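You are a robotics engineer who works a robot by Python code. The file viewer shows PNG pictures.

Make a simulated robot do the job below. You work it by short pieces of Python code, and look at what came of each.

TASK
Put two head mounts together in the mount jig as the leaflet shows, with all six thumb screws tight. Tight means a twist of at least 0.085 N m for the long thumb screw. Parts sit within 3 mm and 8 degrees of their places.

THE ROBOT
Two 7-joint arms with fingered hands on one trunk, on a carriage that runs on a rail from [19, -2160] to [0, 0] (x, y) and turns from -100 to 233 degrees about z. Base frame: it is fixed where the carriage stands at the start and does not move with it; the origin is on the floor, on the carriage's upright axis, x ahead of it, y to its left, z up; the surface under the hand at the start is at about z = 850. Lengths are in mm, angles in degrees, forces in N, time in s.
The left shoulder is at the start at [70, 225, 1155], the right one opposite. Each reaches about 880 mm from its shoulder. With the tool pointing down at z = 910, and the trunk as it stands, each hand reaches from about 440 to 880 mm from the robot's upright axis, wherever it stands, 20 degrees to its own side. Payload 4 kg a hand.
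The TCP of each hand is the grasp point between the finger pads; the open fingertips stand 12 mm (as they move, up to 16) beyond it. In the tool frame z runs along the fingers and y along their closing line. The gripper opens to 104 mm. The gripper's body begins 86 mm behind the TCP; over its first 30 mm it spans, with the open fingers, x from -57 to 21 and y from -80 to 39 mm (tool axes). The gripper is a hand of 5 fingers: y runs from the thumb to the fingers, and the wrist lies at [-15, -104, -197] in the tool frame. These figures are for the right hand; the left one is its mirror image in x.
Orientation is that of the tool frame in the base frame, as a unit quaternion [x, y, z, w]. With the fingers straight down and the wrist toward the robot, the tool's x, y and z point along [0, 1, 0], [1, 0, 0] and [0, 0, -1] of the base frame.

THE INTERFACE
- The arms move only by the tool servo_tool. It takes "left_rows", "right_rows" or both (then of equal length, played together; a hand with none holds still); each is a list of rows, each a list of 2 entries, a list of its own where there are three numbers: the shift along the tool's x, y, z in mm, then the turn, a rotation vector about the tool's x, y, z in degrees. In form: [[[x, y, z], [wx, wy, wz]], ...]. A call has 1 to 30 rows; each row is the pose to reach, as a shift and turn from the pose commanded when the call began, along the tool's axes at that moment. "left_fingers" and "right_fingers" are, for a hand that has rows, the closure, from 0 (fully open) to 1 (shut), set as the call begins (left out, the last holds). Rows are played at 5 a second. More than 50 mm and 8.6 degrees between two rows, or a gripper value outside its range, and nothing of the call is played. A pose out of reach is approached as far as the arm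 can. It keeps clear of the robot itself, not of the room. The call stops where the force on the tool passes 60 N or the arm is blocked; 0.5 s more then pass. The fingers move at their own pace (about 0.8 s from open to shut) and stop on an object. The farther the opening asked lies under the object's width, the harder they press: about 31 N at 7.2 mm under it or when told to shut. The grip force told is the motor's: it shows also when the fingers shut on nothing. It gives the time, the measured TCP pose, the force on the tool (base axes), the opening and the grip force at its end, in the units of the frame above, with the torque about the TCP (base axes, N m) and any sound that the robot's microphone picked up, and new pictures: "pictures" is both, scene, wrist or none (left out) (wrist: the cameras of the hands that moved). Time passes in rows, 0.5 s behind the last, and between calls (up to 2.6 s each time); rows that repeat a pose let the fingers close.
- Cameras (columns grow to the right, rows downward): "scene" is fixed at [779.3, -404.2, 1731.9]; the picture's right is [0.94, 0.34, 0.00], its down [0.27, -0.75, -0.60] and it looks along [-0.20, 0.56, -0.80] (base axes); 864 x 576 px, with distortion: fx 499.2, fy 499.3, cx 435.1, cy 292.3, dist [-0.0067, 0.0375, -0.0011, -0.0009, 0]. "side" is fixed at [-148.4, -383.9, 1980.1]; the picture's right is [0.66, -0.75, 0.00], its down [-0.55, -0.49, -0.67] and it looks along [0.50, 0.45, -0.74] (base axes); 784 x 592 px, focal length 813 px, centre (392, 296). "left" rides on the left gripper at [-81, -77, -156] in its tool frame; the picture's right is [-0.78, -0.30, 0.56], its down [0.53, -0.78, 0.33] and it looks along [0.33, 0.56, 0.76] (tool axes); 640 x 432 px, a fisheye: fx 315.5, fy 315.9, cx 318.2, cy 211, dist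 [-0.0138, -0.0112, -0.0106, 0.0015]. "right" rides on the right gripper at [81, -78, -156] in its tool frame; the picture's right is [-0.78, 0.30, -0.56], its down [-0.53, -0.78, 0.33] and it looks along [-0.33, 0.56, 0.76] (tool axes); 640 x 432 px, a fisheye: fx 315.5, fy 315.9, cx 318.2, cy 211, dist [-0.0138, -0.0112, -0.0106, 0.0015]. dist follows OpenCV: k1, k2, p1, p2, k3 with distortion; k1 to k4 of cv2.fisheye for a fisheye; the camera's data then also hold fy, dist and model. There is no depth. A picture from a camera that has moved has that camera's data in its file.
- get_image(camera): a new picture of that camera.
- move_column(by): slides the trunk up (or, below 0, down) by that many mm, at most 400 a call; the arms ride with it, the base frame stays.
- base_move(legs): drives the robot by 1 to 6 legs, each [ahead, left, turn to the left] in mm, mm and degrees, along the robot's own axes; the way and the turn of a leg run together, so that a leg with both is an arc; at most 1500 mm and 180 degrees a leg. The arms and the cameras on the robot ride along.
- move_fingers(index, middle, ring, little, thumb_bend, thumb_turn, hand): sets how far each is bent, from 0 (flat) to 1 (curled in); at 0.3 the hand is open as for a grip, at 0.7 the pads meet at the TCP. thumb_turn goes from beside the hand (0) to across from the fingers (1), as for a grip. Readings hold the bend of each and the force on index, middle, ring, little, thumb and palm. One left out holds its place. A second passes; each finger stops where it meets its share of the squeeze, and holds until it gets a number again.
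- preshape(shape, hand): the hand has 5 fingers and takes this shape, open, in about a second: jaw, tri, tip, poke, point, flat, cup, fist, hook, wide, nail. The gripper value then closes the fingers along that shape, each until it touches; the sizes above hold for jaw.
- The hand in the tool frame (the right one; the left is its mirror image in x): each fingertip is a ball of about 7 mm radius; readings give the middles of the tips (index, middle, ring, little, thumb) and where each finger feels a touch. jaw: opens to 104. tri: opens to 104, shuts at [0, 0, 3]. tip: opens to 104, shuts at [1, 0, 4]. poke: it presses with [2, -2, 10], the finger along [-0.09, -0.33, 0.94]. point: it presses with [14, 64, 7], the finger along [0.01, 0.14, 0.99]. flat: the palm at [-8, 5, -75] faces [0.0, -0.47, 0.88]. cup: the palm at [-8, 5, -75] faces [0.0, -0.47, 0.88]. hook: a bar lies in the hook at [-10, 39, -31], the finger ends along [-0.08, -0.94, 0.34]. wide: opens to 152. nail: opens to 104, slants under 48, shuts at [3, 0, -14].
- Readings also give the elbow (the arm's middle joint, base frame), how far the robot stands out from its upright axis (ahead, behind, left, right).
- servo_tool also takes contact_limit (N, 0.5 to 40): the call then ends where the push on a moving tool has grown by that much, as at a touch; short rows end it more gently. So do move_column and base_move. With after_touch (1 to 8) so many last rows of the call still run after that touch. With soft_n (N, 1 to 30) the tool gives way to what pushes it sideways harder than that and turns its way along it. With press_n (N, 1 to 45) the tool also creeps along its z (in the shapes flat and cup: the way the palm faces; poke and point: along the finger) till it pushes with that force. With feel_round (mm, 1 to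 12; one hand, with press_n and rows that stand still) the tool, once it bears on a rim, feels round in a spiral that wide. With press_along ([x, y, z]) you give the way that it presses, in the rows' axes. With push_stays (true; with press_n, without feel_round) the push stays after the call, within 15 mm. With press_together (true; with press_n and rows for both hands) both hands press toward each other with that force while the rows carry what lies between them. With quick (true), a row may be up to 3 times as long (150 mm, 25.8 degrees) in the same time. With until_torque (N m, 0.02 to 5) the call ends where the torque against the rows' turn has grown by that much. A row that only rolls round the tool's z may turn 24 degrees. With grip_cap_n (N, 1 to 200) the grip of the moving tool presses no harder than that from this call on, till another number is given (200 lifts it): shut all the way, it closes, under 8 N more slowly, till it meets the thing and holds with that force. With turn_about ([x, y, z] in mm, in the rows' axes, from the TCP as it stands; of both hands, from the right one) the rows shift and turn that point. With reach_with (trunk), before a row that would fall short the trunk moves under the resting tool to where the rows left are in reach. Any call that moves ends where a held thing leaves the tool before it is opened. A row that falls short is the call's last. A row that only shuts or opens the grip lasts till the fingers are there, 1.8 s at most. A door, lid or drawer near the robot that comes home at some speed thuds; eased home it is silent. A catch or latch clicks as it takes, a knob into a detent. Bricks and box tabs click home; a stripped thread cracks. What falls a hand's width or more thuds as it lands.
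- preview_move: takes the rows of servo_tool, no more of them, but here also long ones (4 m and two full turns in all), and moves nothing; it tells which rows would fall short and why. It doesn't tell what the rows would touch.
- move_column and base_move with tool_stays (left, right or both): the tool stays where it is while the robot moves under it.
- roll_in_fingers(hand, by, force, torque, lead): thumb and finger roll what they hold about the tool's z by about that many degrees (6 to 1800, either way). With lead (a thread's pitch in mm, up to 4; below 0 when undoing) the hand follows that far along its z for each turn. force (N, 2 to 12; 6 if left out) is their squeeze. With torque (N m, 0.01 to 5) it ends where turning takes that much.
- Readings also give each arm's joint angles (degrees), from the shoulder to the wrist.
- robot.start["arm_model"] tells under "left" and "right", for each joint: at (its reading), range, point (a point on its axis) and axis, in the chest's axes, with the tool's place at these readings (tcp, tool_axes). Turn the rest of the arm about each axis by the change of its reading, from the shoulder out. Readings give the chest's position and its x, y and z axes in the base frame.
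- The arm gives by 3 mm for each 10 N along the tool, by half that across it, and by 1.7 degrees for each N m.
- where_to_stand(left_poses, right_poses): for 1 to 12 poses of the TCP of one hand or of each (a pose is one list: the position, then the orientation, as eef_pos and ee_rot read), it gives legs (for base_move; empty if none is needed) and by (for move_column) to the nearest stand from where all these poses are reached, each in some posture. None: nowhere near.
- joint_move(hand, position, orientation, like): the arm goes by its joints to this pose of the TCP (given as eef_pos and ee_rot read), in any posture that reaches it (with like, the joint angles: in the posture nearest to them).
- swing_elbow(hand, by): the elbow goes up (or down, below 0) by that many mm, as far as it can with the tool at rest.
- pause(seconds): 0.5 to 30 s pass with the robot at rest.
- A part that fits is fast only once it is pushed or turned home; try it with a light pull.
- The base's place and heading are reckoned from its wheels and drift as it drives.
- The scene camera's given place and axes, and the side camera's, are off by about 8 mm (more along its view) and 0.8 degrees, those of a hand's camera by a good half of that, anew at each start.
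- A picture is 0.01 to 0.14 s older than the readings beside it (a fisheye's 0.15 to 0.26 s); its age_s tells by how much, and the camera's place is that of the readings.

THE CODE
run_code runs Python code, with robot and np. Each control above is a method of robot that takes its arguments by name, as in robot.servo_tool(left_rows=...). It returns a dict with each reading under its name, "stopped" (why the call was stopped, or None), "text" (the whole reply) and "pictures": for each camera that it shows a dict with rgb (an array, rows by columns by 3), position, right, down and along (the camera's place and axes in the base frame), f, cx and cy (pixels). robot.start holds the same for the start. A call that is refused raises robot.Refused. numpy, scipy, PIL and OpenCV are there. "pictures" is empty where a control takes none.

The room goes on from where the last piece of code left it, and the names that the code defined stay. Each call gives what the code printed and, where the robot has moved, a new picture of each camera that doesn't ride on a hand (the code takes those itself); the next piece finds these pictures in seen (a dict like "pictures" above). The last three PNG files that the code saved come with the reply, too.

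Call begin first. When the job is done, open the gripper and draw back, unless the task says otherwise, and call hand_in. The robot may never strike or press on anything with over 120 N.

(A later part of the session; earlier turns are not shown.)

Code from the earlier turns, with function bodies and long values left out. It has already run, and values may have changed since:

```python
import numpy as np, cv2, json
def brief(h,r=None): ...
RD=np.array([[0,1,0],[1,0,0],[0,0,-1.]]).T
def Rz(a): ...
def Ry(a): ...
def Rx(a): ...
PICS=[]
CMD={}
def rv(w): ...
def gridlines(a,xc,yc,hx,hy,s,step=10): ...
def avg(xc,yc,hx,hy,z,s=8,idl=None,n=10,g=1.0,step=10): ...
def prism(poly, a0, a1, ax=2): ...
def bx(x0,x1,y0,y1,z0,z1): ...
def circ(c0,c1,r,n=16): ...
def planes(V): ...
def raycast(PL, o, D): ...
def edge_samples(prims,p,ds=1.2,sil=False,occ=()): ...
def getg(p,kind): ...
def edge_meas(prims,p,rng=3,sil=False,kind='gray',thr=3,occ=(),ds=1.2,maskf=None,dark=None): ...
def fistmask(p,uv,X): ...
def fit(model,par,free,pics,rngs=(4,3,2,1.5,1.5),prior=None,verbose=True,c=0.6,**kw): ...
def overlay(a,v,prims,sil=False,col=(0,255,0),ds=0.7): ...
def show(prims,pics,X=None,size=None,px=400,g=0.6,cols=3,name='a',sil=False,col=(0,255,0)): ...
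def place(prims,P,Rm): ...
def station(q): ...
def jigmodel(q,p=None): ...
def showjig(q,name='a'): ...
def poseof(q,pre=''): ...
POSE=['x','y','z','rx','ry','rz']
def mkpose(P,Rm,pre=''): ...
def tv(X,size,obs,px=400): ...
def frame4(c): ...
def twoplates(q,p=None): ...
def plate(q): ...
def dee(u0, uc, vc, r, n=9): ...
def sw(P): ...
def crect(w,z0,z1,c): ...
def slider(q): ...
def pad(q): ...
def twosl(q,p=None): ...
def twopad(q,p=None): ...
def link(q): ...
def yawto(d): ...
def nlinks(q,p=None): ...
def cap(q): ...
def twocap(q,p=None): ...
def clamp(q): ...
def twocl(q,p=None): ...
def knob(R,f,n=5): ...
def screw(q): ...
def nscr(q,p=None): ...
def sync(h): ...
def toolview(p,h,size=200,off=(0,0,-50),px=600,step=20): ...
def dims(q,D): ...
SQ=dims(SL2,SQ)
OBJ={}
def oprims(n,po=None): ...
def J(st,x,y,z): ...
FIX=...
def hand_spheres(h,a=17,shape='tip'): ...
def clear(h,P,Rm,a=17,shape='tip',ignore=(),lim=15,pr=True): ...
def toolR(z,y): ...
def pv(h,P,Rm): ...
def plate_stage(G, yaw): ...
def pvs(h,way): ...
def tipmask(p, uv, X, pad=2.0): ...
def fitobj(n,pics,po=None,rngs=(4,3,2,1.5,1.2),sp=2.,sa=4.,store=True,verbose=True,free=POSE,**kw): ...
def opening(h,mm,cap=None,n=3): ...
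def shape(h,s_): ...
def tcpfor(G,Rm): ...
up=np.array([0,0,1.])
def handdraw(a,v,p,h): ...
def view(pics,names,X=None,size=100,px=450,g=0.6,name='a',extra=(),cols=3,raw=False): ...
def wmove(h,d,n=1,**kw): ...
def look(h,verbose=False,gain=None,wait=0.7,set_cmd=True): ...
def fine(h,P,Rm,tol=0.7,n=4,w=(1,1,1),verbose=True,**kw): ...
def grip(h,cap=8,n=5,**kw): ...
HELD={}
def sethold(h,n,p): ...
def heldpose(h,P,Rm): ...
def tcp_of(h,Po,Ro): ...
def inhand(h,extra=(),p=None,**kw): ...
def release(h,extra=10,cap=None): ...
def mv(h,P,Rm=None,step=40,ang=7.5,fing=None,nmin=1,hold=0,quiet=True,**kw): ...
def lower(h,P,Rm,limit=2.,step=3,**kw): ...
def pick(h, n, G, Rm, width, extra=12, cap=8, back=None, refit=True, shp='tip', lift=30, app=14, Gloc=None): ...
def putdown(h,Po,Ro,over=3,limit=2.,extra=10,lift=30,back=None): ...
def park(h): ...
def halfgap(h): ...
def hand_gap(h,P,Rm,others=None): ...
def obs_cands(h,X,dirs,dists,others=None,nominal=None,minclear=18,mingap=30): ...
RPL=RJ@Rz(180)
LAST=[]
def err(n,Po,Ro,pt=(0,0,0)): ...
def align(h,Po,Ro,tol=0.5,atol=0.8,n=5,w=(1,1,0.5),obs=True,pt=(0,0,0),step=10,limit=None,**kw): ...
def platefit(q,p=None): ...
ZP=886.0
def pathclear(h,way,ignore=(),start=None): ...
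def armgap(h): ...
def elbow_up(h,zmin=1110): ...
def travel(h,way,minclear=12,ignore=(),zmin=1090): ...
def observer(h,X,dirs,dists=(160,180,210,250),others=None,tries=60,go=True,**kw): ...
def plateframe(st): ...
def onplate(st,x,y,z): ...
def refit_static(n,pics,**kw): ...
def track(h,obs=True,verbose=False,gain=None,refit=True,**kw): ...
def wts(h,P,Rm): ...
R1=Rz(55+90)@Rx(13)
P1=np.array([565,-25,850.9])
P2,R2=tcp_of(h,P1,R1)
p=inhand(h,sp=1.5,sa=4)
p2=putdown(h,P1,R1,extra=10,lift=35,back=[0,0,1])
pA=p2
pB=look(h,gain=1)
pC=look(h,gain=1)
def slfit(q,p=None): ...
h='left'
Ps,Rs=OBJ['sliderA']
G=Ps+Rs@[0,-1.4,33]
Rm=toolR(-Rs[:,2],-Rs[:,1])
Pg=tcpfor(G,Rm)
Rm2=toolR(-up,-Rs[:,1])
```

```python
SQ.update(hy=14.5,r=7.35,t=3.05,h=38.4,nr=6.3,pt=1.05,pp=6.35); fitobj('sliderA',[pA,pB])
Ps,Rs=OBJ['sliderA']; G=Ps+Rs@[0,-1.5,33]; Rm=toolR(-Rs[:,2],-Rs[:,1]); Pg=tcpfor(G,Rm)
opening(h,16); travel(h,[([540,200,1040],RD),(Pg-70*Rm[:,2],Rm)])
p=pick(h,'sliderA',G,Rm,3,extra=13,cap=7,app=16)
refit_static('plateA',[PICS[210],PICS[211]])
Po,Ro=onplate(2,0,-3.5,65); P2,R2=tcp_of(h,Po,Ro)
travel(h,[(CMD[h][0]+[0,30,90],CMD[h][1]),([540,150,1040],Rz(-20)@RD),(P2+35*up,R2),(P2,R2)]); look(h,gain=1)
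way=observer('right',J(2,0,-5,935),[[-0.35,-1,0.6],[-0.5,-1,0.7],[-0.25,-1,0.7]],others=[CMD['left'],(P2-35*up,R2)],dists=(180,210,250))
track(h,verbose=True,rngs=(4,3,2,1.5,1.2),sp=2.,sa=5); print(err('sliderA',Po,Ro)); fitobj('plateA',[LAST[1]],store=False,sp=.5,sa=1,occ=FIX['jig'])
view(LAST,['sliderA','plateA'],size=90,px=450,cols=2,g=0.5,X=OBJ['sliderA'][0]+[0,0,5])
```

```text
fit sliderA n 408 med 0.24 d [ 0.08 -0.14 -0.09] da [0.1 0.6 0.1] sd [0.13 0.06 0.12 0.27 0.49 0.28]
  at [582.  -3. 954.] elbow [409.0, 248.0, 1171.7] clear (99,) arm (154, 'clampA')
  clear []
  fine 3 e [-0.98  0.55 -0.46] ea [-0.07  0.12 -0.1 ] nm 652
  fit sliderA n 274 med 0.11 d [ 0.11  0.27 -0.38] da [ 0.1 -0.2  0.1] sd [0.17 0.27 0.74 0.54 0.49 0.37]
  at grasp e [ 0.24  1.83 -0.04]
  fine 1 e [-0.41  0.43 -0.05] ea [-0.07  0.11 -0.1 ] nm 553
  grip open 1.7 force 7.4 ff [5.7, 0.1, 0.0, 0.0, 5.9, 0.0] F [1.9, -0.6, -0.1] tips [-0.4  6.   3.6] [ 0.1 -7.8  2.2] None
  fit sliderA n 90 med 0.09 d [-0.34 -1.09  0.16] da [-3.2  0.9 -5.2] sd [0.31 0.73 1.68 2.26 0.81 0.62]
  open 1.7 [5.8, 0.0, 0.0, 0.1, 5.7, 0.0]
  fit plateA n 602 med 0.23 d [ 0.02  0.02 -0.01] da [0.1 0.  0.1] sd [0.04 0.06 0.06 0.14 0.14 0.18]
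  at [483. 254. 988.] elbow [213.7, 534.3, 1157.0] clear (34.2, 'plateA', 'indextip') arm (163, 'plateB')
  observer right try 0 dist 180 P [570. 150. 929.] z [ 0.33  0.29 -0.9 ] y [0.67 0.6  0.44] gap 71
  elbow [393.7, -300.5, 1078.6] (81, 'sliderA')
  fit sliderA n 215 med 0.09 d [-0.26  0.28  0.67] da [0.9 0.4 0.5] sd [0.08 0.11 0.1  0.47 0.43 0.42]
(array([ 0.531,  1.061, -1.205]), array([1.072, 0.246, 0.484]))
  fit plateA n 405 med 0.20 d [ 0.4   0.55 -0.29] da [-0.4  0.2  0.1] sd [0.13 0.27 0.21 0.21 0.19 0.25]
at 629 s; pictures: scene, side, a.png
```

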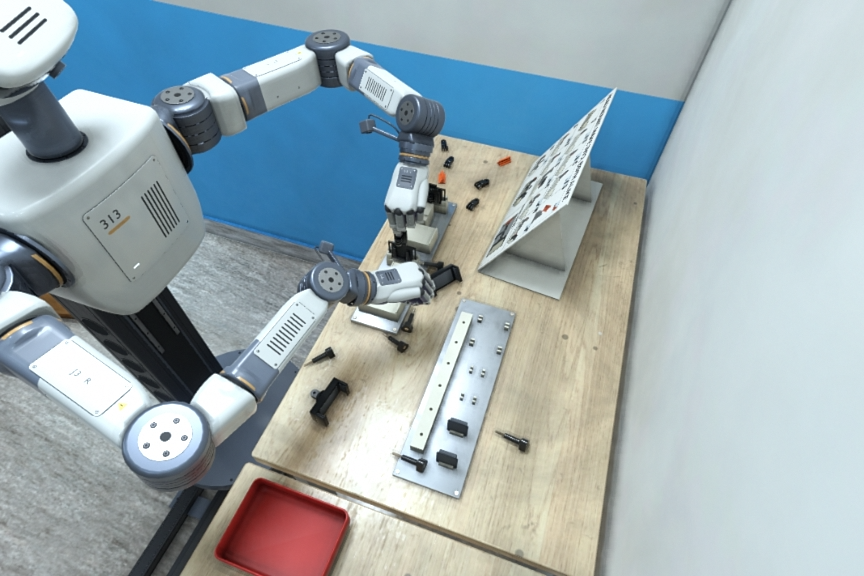

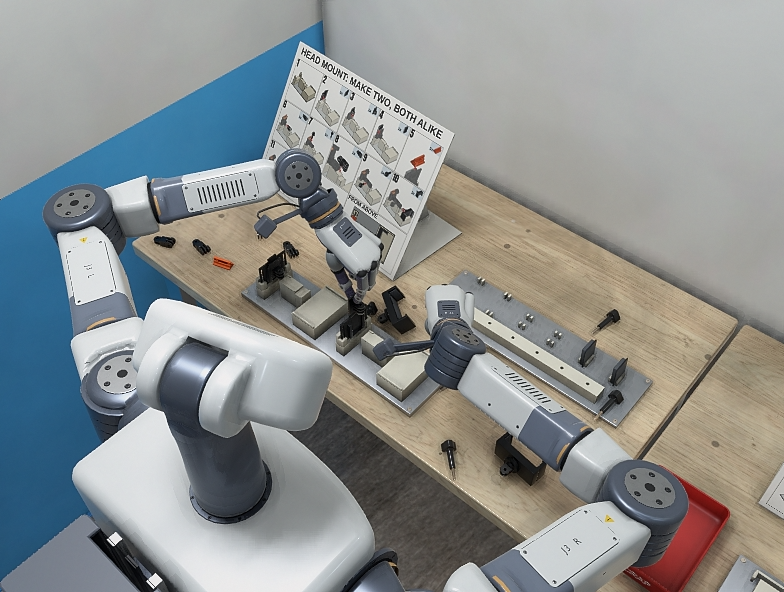

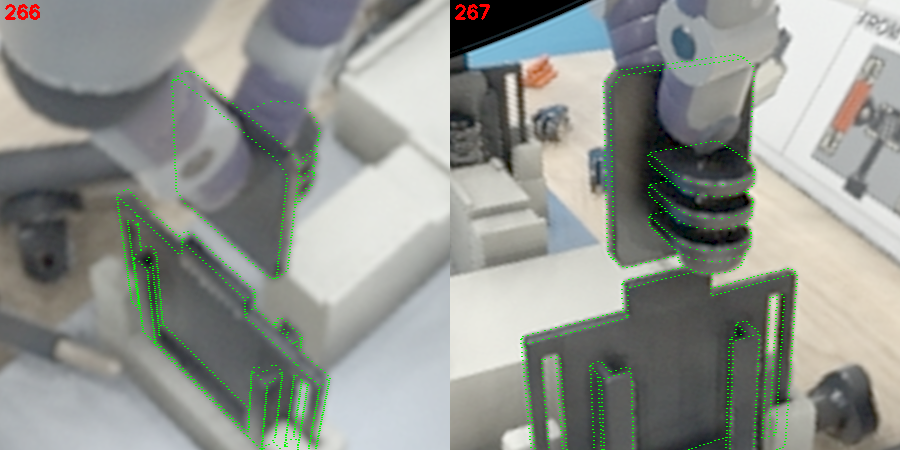

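```python
align(h,*onplate(2,0,-4.0,62),tol=0.6,n=3); refit_static('plateA',LAST)
align(h,*onplate(2,0,-3.6,46),tol=1.0,n=1,refit=False,obs=False,limit=2,step=3)
align(h,*onplate(2,0,-1.6,43.5),tol=0.45,n=4,refit=False,obs=False,limit=2,step=2)
ok=align(h,*onplate(2,0,-1.6,37),n=1,refit=False,limit=2,step=1.2,obs=False)
if ok: ok=align(h,*onplate(2,0,-1.8,31.5),n=1,refit=False,limit=2,step=1.2)
else: track(h,refit=False)
view(LAST,['sliderA','plateA'],size=70,px=450,cols=2,g=0.45,raw=True,X=OBJ['sliderA'][0]+[0,0,14])
```

```text
align 0 e [-0.98  0.36 -0.21] ea [ 0.6 -0.1 -0. ] F [0.1, -0.3, -0.4]
  align 1 e [-1.17 -0.71  0.6 ] ea [ 0.1  1.  -1. ] F [0.6, -0.4, -0.1]
  align 2 e [-0.82  0.42  0.77] ea [ 1.9 -0.1 -3.3] F [0.0, 0.3, -0.3]
  fit plateA n 675 med 0.27 d [ 0.22  0.19 -0.1 ] da [-0.2  0.1  0. ] sd [0.05 0.05 0.07 0.14 0.17 0.14]
  align 0 e [-0.16 -0.43  0.06] ea [-0.  -0.3 -0.1] F [0.2, -0.2, -0.5]
  align 0 e [-1.13 -0.58  0.59] ea [-0.2  0.2  0.4] F [0.3, -0.3, 0.0]
  align 1 e [-0.26 -0.51 -0.38] ea [-0.1  0.2 -0.1] F [-0.2, -0.2, -0.7]
  align 2 e [ 0.21 -0.22 -0.42] ea [-0.  -0.3 -0.1] F [0.5, 0.5, 0.3]
  align 0 e [-0.07  0.62 -0.  ] ea [ 0.1  0.1 -0.1] F [-0.5, -0.7, -0.1]
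  align 0 e [-0.35  0.97  0.42] ea [0.1 0.  0.3] F [-1.1, -1.0, -0.6]
at 645 s; pictures: scene, side, a.png
```

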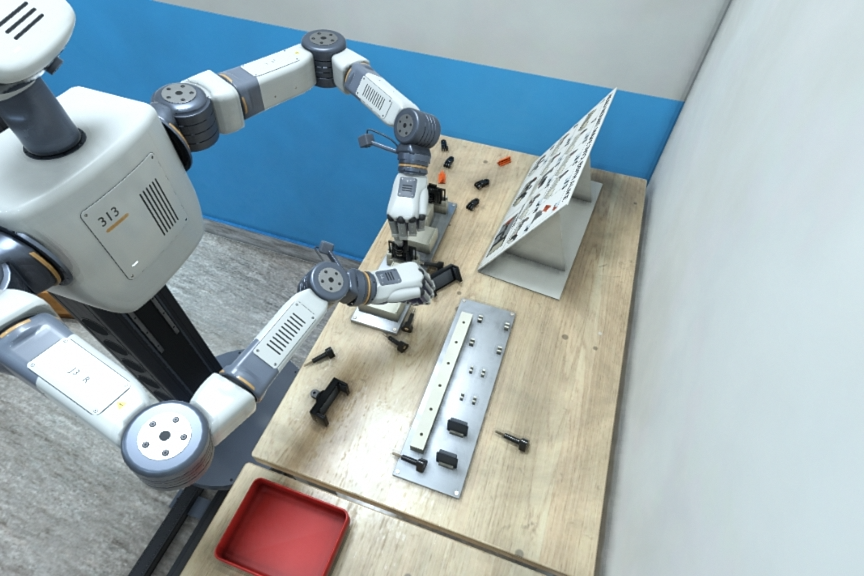

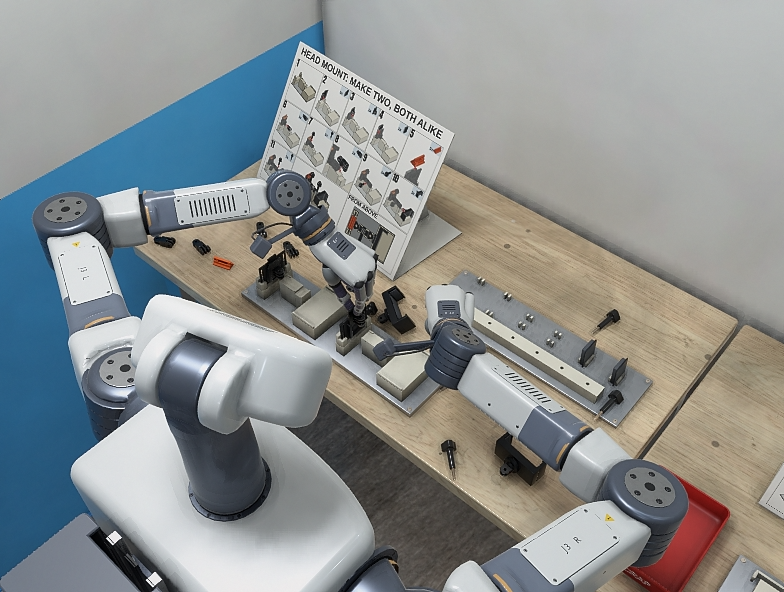

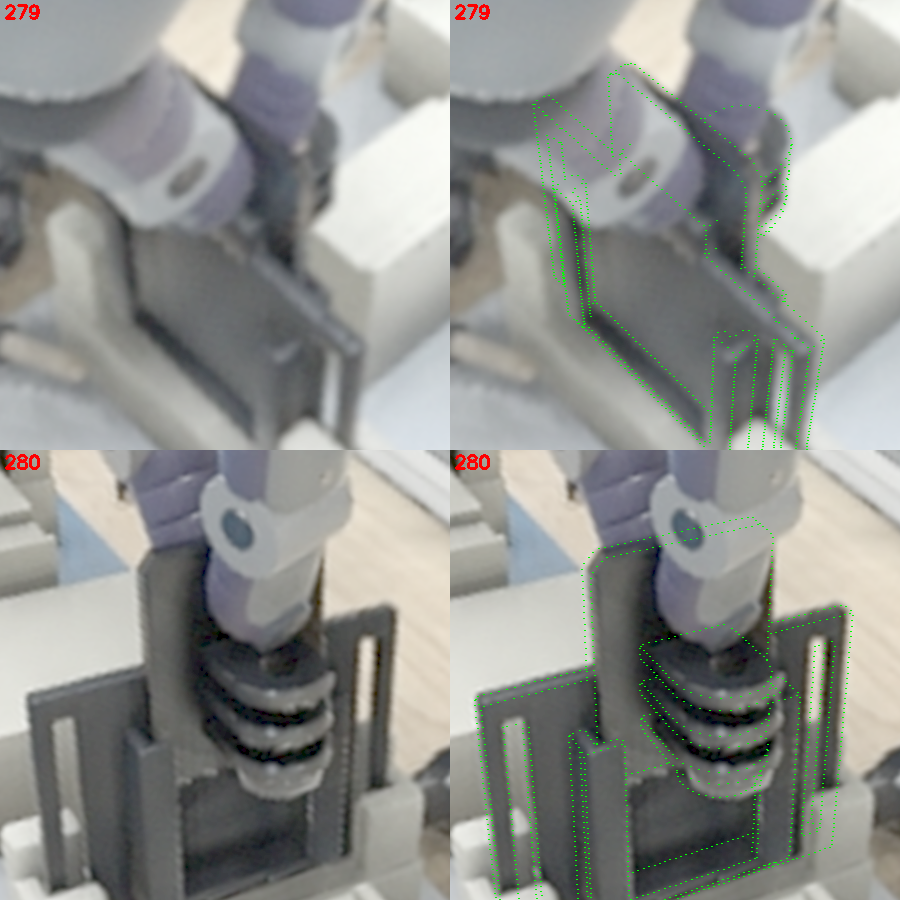

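```python
opening(h,8,n=4); opening(h,14); HELD.pop(h,None); wmove(h,[0,0,25],3)
pl=look(h); pr_=look('right'); refit_static('plateA',[pl,pr_]); OBJ['sliderA']=onplate(2,0,-1.8,9.4); print(err('plateA',J(2,0,0,ZP),RPL))
view([pl,pr_],['sliderA','plateA'],size=70,px=450,cols=2,g=0.45,raw=True,X=OBJ['sliderA'][0]+[0,0,22])
```

```text
fit plateA n 652 med 0.33 d [ 0.34 -0.82 -0.07] da [ 2.6 -0.2  0.4] sd [0.05 0.06 0.08 0.16 0.17 0.15]
(array([ 0.6  ,  0.446, -0.197]), array([ 2.599, -0.238,  0.086]))
at 650 s; pictures: scene, side, a.png
```

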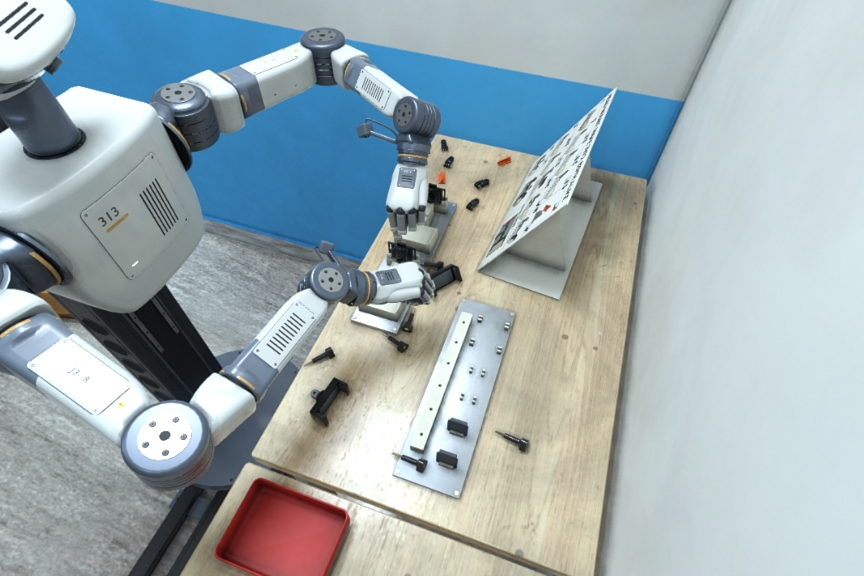

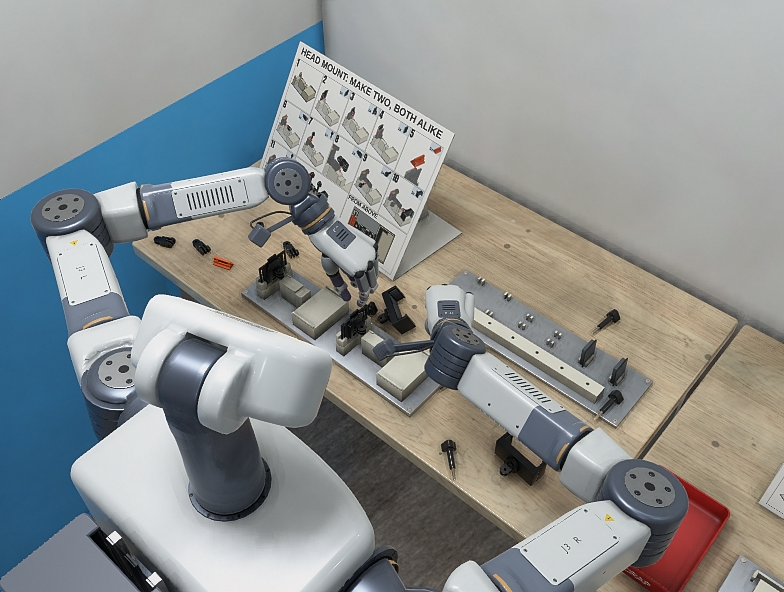

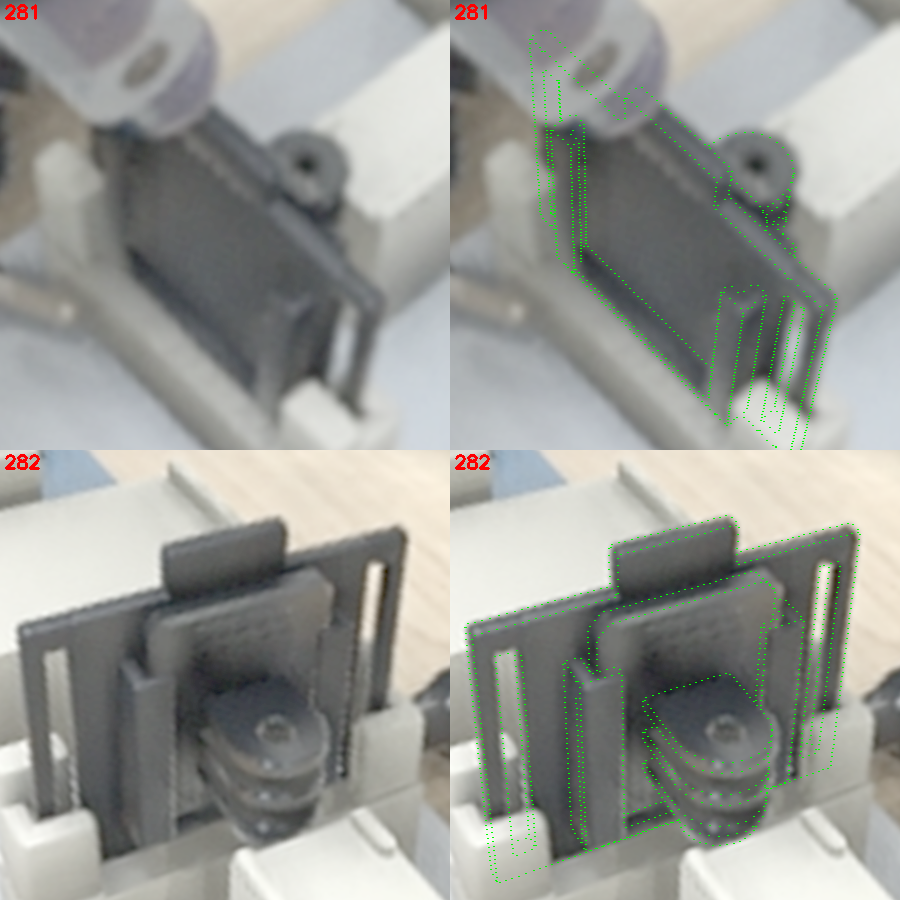

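```python
mv('right',CMD['right'][0]+[0,-10,90]); mv('right',[540,0,1060],RD); elbow_up('right'); park('right')
h='left'; wmove(h,[0,0,50])
for n in('padA','padB'):
    Pd,Rd=OBJ[n]; G=Pd+Rd@[0,3.8,35]
    for lean in(20,30,40):
        Rm=toolR(Ry(-lean)@-Rd[:,2],-Rd[:,1]); Pg=tcpfor(G,Rm); print(n,lean,pvs(h,[([600,100,1040],Rz(-70)@RD),(Pg+60*up,Rm),(Pg,Rm)])[:130]); clear(h,Pg,Rm,17,ignore=[n],lim=20)
```

```text
padA 20 ok
  clear [(15.7, 'padB', 'index'), (17.0, 'rack', 'thumbtip')]
padA 30 ok
  clear [(13.4, 'padB', 'index'), (16.9, 'rack', 'thumbtip')]
padA 40 ok
  clear [(13.4, 'padB', 'index'), (16.8, 'rack', 'thumbtip')]
padB 20 ok
  clear [(10.9, 'padA', 'thumb'), (16.3, 'rack', 'thumbtip')]
padB 30 ok
  clear [(9.5, 'padA', 'thumb'), (16.1, 'rack', 'thumbtip'), (19.7, 'screw4', 'index')]
padB 40 ok
  clear [(8.1, 'padA', 'thumb'), (16.0, 'rack', 'thumbtip'), (16.8, 'screw4', 'index')]
at 657 s; pictures: scene, side
```

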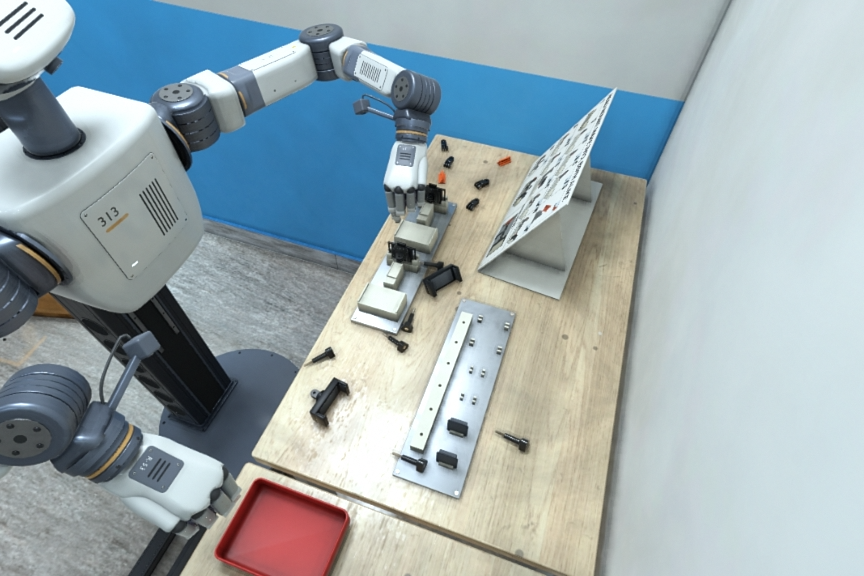

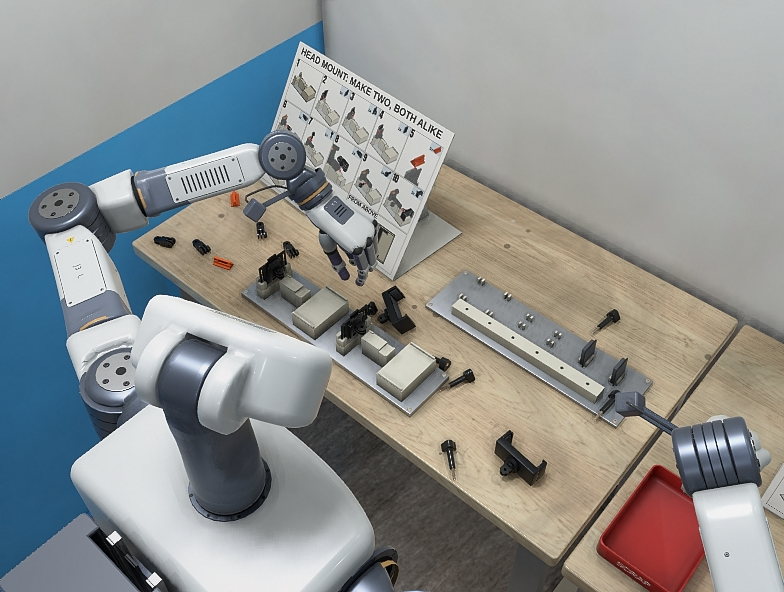

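```python
def getpad(n,lean=20):
    Pd,Rd=OBJ[n]; G=Pd+Rd@[0,3.8,35.5]; Rm=toolR(Ry(-lean)@-Rd[:,2],-Rd[:,1]); Pg=tcpfor(G,Rm)
    opening(h,20); travel(h,[([600,100,1040],Rz(-70)@RD),(Pg+60*up,Rm)])
    return pick(h,n,G,Rm,7.7,extra=12,cap=7,back=up,app=17,lift=35)
p=getpad('padA'); print(HELD[h])
Po,Ro=onplate(1,0,3.5,66); P2,R2=tcp_of(h,Po,Ro)
travel(h,[(CMD[h][0]+[-20,30,90],CMD[h][1]),([540,250,1050],CMD[h][1]),(P2+40*up,R2),(P2,R2)]); look(h,gain=1)
way=observer('right',J(1,0,-5,945),[[-0.35,-1,0.45],[-0.25,-1,0.6]],others=[CMD['left'],(P2-40*up,R2)],dists=(180,210,250))
track(h,verbose=True,rngs=(4,3,2,1.5,1.2),sp=2.,sa=5); refit_static('plateB',LAST); OBJ['sliderB']=onplate(1,0,-1.8,9.4); print(err('plateB',J(1,0,0,ZP),RPL))
view(LAST,['padA','plateB'],size=100,px=500,cols=2,g=0.5,raw=True,X=OBJ['padA'][0]+[0,0,3])
```

```text
at [717. -63. 957.] elbow [409.1, 243.4, 1141.5] clear (99,) arm (132, 'plateA')
  clear []
  fine 2 e [-0.08 -0.32  0.27] ea [-0.08 -0.03  0.05] nm 659
  fit padA n 348 med 0.26 d [ 0.8  -0.81 -0.67] da [-1.8 -0.8 -0.6] sd [0.45 0.32 0.56 0.29 0.57 0.27]
  at grasp e [-0.76  0.49  0.46]
  fine 1 e [0.33 0.07 0.08] ea [ 0.23  0.12 -0.17] nm 583
  grip open 3.9 force 7.2 ff [6.3, 0.1, 0.0, 0.1, 6.1, 0.1] F [-0.6, -1.0, 0.1] tips [-2.4 10.1  3.9] [-0.1 -9.3  2.6] None
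  fit padA n 120 med 0.15 d [-0.21 -0.43 -0.25] da [ 5.7  0.5 -1.5] sd [0.84 0.69 1.   0.66 1.   0.52]
  open 3.9 [6.3, 0.0, 0.0, 0.1, 6.3, 0.0]
('padA', array([-12.915,   3.009,  37.97 ]), array([[ 0.941,  0.055,  0.335],
       [ 0.034, -0.997,  0.069],
       [ 0.338, -0.054, -0.94 ]]))
  at [480. 468. 992.] elbow [104.4, 565.7, 1164.7] clear (38.2, 'plateB', 'thumbtip') arm (177, 'plateB')
  observer right try 0 dist 180 P [577. 362. 917.] z [ 0.16  0.4  -0.9 ] y [0.65 0.64 0.4 ] gap 102
  elbow [372.5, -89.3, 1093.7] (55, 'plateA')
  fit padA n 228 med 0.14 d [-1.31  1.7   1.8 ] da [-0.7 -0.1  1. ] sd [0.06 0.11 0.1  0.43 0.27 0.42]
  fit plateB n 610 med 0.36 d [-0.09 -0.79 -0.09] da [ 1.5 -0.4  0. ] sd [0.05 0.08 0.09 0.19 0.17 0.17]
(array([ 0.084, -0.06 , -0.066]), array([ 1.432, -0.327, -0.205]))
at 691 s; pictures: scene, side, a.png
```

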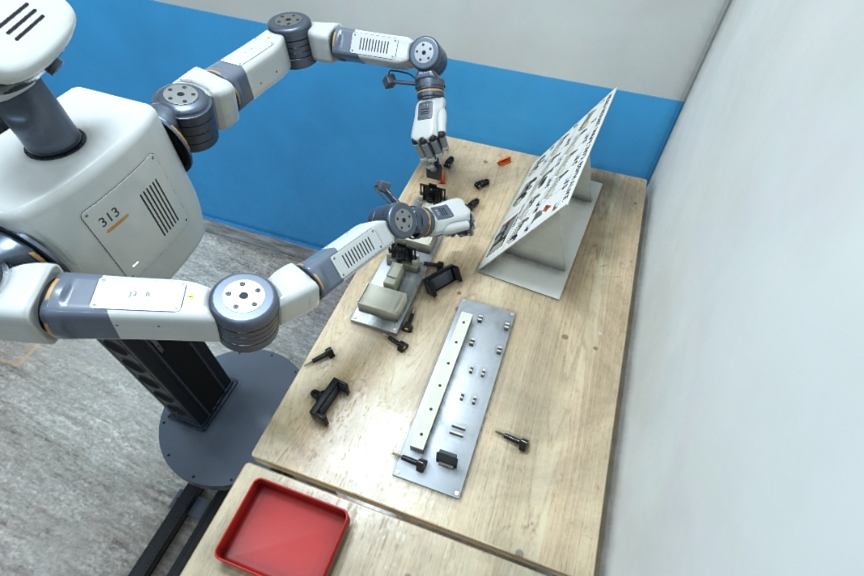

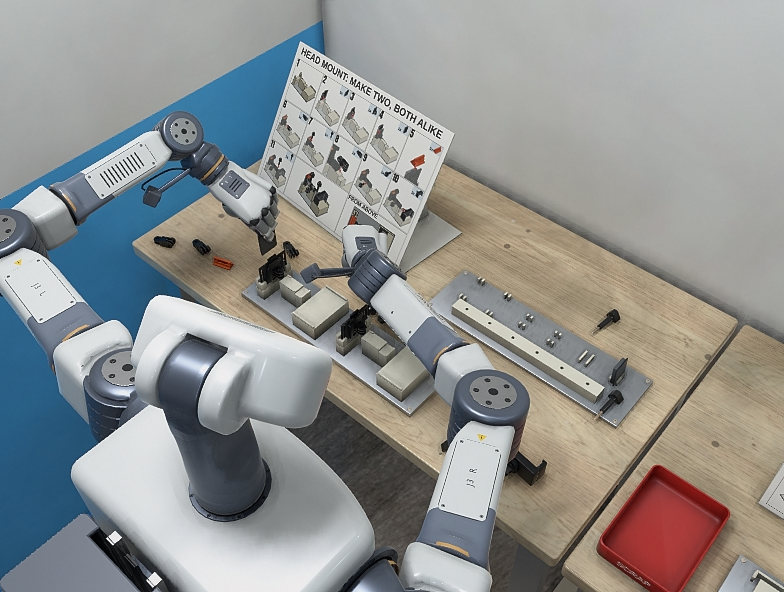

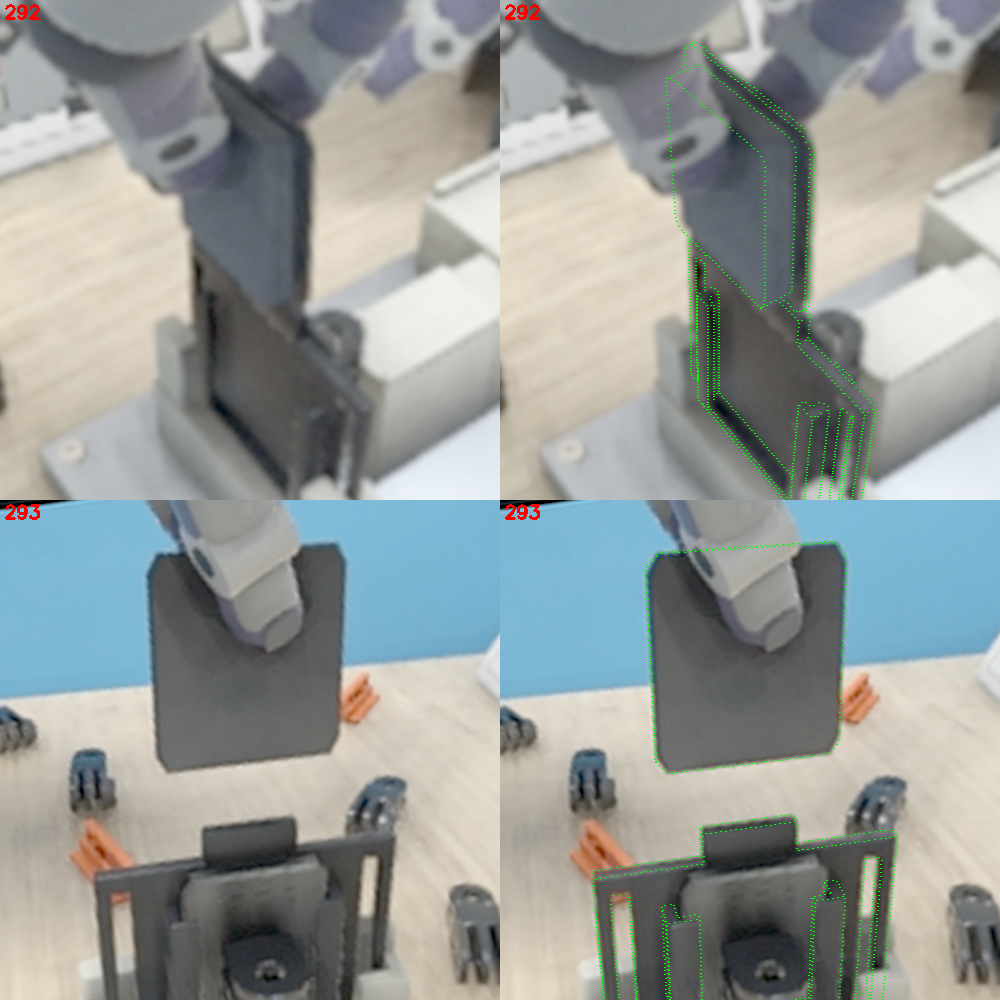

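```python
def insertpad(n,st):
    def T(y,z,t=0): P,Rm=onplate(st,0,y,z); return P,Rm@Rx(t)
    align(h,*T(3.8,63),tol=0.7,n=2)
    align(h,*T(3.6,46,-1),tol=1.0,n=1,refit=False,obs=False,limit=2,step=3)
    align(h,*T(1.4,43.5,-1),tol=0.45,n=4,refit=False,obs=False,limit=2,step=2)
    ok=align(h,*T(1.3,37,-1),n=1,refit=False,limit=2,step=1.2,obs=False)
    if ok: ok=align(h,*T(1.6,30,0),n=1,refit=False,limit=2,step=1.2)
    else: track(h,refit=False)
    view(LAST,[n,'plateB' if st==1 else 'plateA'],size=80,px=450,cols=2,g=0.45,raw=True,X=OBJ[n][0]+[0,0,12])
insertpad('padA',1)
```

```text
align 0 e [-0.29  0.17  0.47] ea [ 0.1  0.1 -0.1] F [0.0, 0.4, -0.3]
  align 0 e [-1.33 -0.03  0.49] ea [-0.   0.2 -0. ] F [-0.9, -0.1, -0.7]
  align 0 e [-0.31  0.97  0.43] ea [ 0.   0.2 -0. ] F [0.8, 0.0, 0.3]
  align 1 e [ 0.12  1.21 -0.57] ea [ 0.2 -0.3 -0. ] F [0.3, -1.1, 0.4]
  align 2 e [ 0.18 -0.02 -0.64] ea [0.  0.2 0. ] F [0.9, 0.3, -0.1]
  align 0 e [-0.36  0.02  0.64] ea [0.  0.2 0. ] F [0.9, 0.6, -0.8]
  align 0 e [-0.27 -0.64  0.12] ea [-0.3 -0.2  0. ] F [0.0, 2.0, 0.1]
at 704 s; pictures: scene, side, a.png
```

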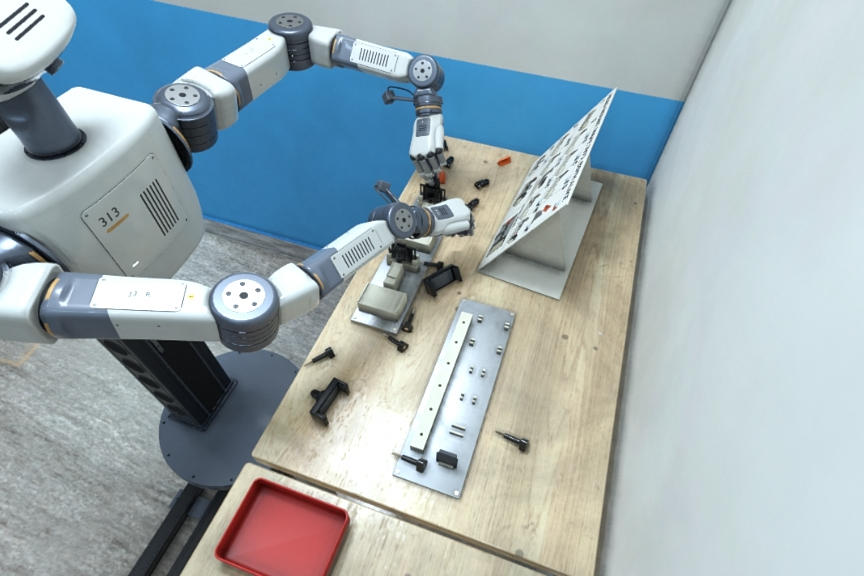

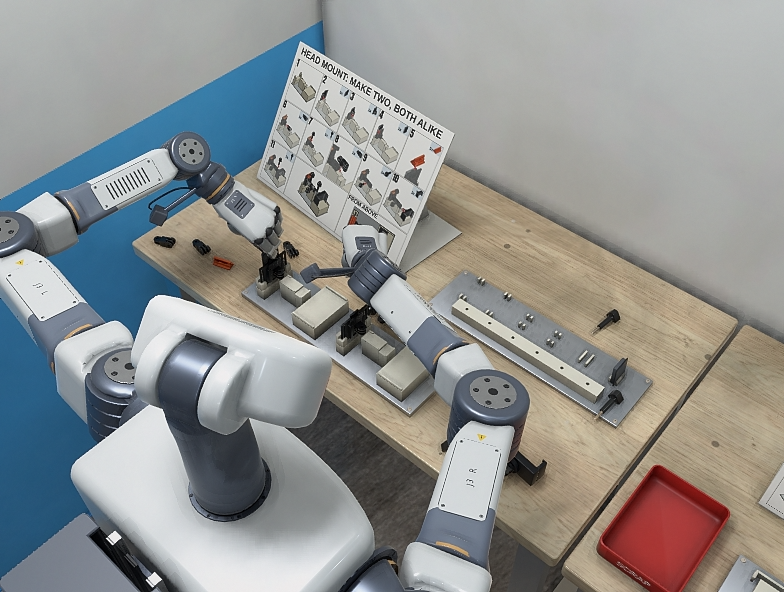

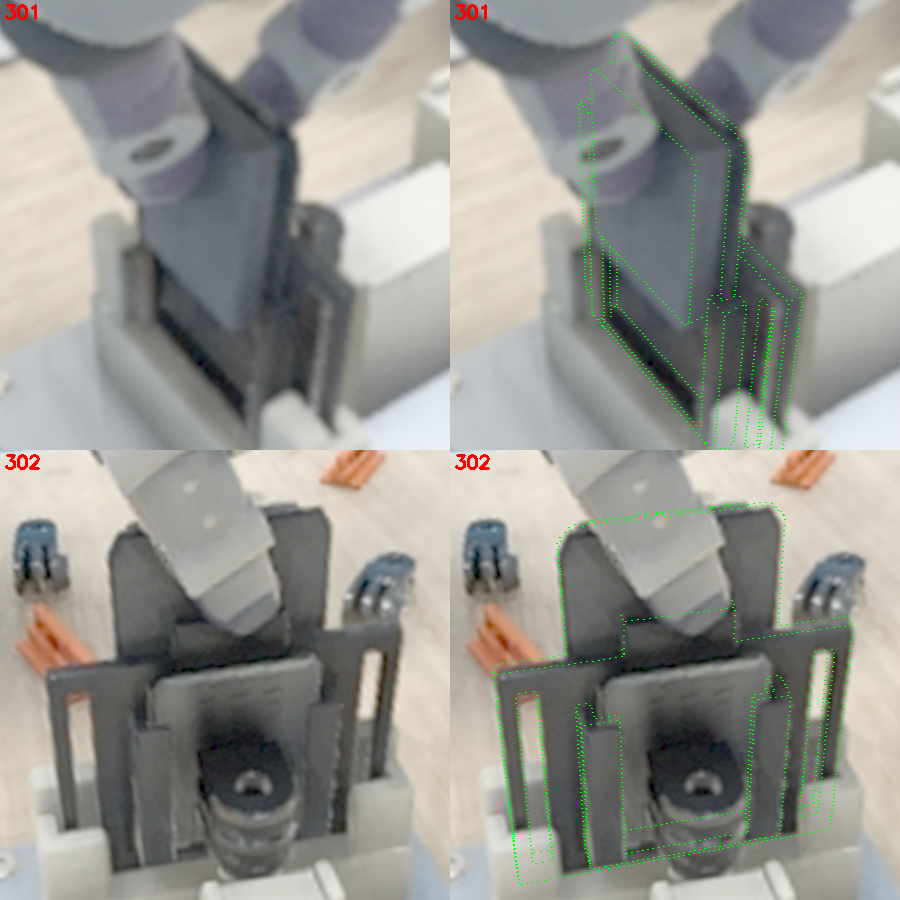

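```python
def droppad(n,st):
    pn='plateB' if st==1 else 'plateA'; sn='sliderB' if st==1 else 'sliderA'
    opening(h,11,n=4); opening(h,18); HELD.pop(h,None); wmove(h,[0,0,28],3)
    pl=look(h); pr_=look('right'); refit_static(pn,[pl,pr_]); OBJ[n]=onplate(st,0,1.7,5.4); OBJ[sn]=onplate(st,0,-1.8,9.4); print(err(pn,J(st,0,0,ZP),RPL))
    view([pl,pr_],[n,pn],size=75,px=450,cols=2,g=0.45,raw=True,X=OBJ[n][0]+[0,0,25])
droppad('padA',1)
```

```text
fit plateB n 535 med 0.24 d [-0.02  1.16 -0.21] da [-0.8  0.   0. ] sd [0.05 0.08 0.08 0.19 0.17 0.18]
(array([ 0.052,  0.686, -0.295]), array([ 0.588, -0.279, -0.191]))
at 710 s; pictures: scene, side, a.png
```

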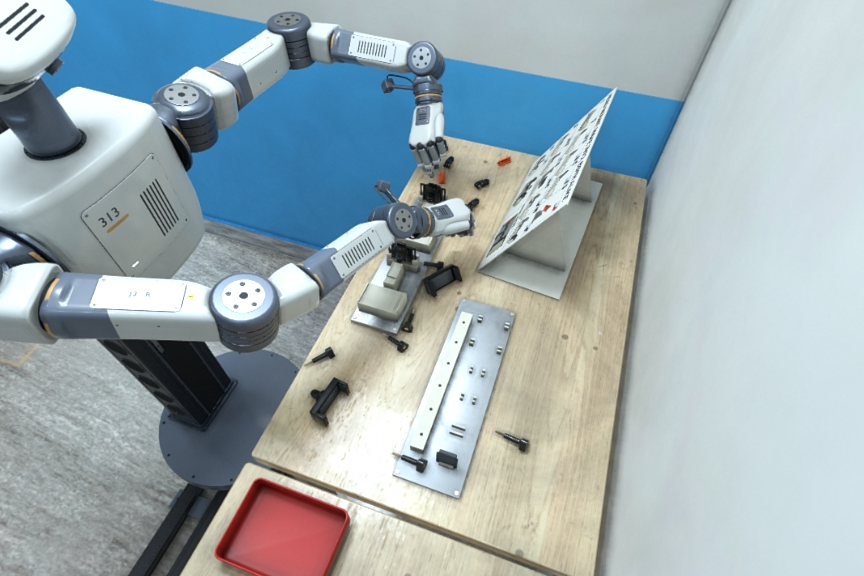

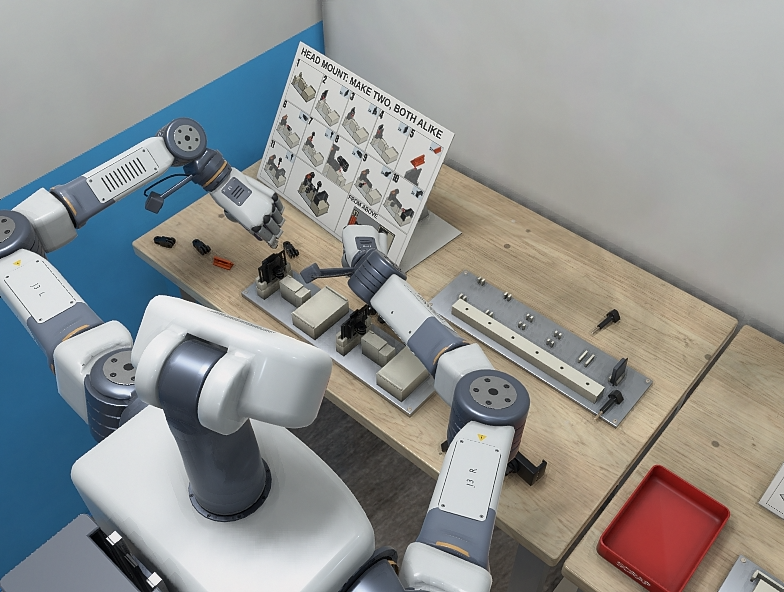

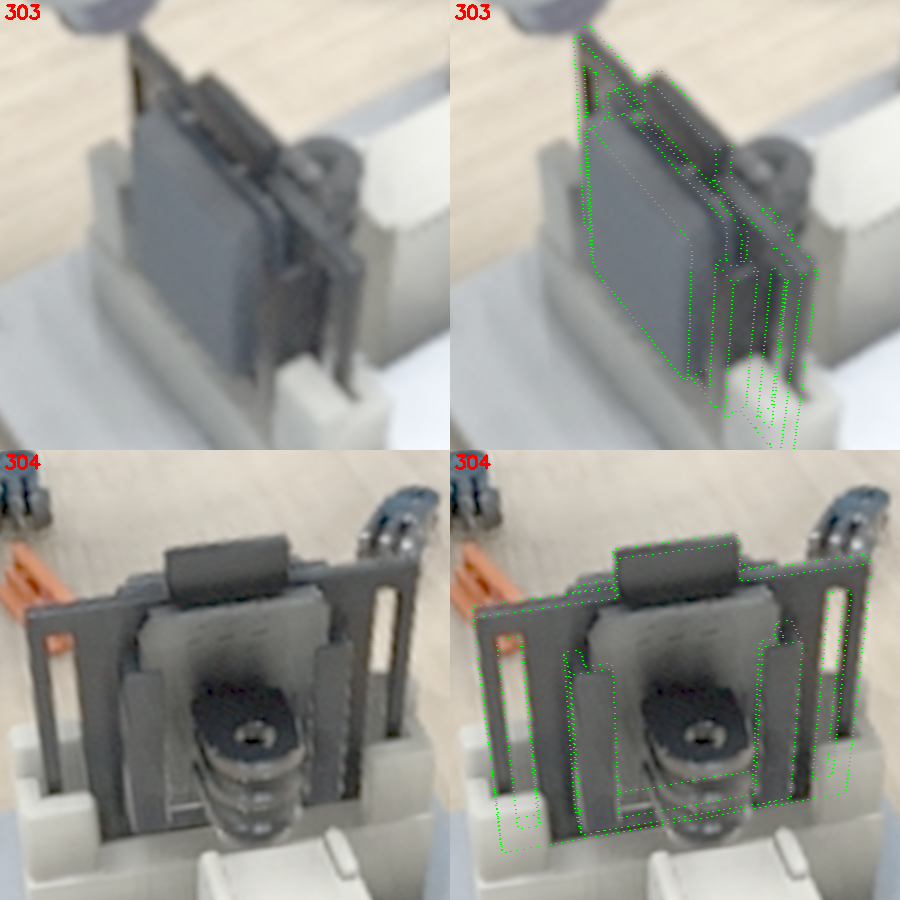

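```python
def getcap(n):
    Pc,Rc=OBJ[n]
    if Rc[0,0]<0: Rc=Rc@Rz(180); OBJ[n]=(Pc,Rc)
    G=Pc+[0,0,9.0]; Rm=toolR(-up,Rc[:,0]); Pg=tcpfor(G,Rm); print(G,Rm[:,1])
    opening(h,48); travel(h,[(CMD[h][0]*[1,1,0]+[0,0,1020],CMD[h][1]),(Pg*[1,1,0]+[0,0,1000],Rm),(Pg+60*up,Rm)])
    return pick(h,n,G,Rm,37.4,extra=11,cap=8,app=16,lift=35)
p=getcap('capB'); print(HELD[h]); view([p],['capB'],size=70,raw=True,px=350,g=0.8,name='b')
Po,Ro=onplate(1,0,0,66); P2,R2=tcp_of(h,Po,Ro)
travel(h,[(CMD[h][0]*[1,1,0]+[0,0,1000],CMD[h][1]),(P2+40*up,R2),(P2,R2)]); print(hand_gap('left',*CMD['left']))
track(h,verbose=True,gain=1,rngs=(4,3,2,1.5,1.2),sp=2.,sa=5); refit_static('plateB',LAST); print(err('plateB',J(1,0,0,ZP),RPL))
view(LAST,['capB','plateB'],size=70,px=450,cols=2,g=0.6,raw=True,X=OBJ['capB'][0]+[0,0,-5])
```

```text
[460.94  587.369 859.   ] [ 0.307 -0.952  0.   ]
  at [461. 587. 922.] elbow [153.4, 552.8, 1139.7] clear (99,) arm (138, 'plateB')
  clear [(1.2, 'table', 'indextip'), (3.0, 'link2', 'thumb')]
  fine 1 e [-0.1  -0.05 -0.63] ea [ 0.3   0.05 -0.25] nm 384
  fit capB n 288 med 0.17 d [ 0.9  -0.76 -0.82] da [-0.1  1.8  0.1] sd [0.31 0.2  0.64 0.95 0.85 0.47]
  at grasp e [-0.4  -1.34 -0.13]
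  fine 1 e [ 0.23 -0.11 -0.12] ea [ 0.04 -0.02  0.05] nm 343
  grip open 33.7 force 7.8 ff [7.1, 0.0, 0.0, 0.0, 6.9, 0.0] F [-0.8, 0.9, 0.5] tips [ 0.3 25.   4.1] [ -0.6 -23.    3.1] None
  fit capB n 133 med 0.18 d [ 0.06 -1.77  1.26] da [0.8 2.1 0.3] sd [0.6  0.37 1.01 1.51 0.8  0.83]
  open 33.7 [6.9, 0.0, 0.1, 0.0, 7.0, 0.1]
('capB', array([-1.138,  1.349, 11.88 ]), array([[ 0.005,  0.998,  0.061],
       [ 0.999, -0.007,  0.031],
       [ 0.032,  0.061, -0.998]]))
Traceback (most recent call last):
  File "code82", line 10, in <module>
    travel(h,[(CMD[h][0]*[1,1,0]+[0,0,1000],CMD[h][1]),(P2+40*up,R2),(P2,R2)]); print(hand_gap('left',*CMD['left']))
    ~~~~~~^^^^^^^^^^^^^^^^^^^^^^^^^^^^^^^^^^^^^^^^^^^^^^^^^^^^^^^^^^^^^^^^^^^^
  File "code60", line 11, in travel
    if c[0]<minclear or t!='ok': raise RuntimeError('path: %s %s'%(c,t))
                                 ^^^^^^^^^^^^^^^^^^^^^^^^^^^^^^^^^^^^^^^
RuntimeError: path: (10.1, 'plateB', 'thumbtip', [479.0, 459.0, 964.0]) ok
at 730 s; pictures: scene, side, b.png
```

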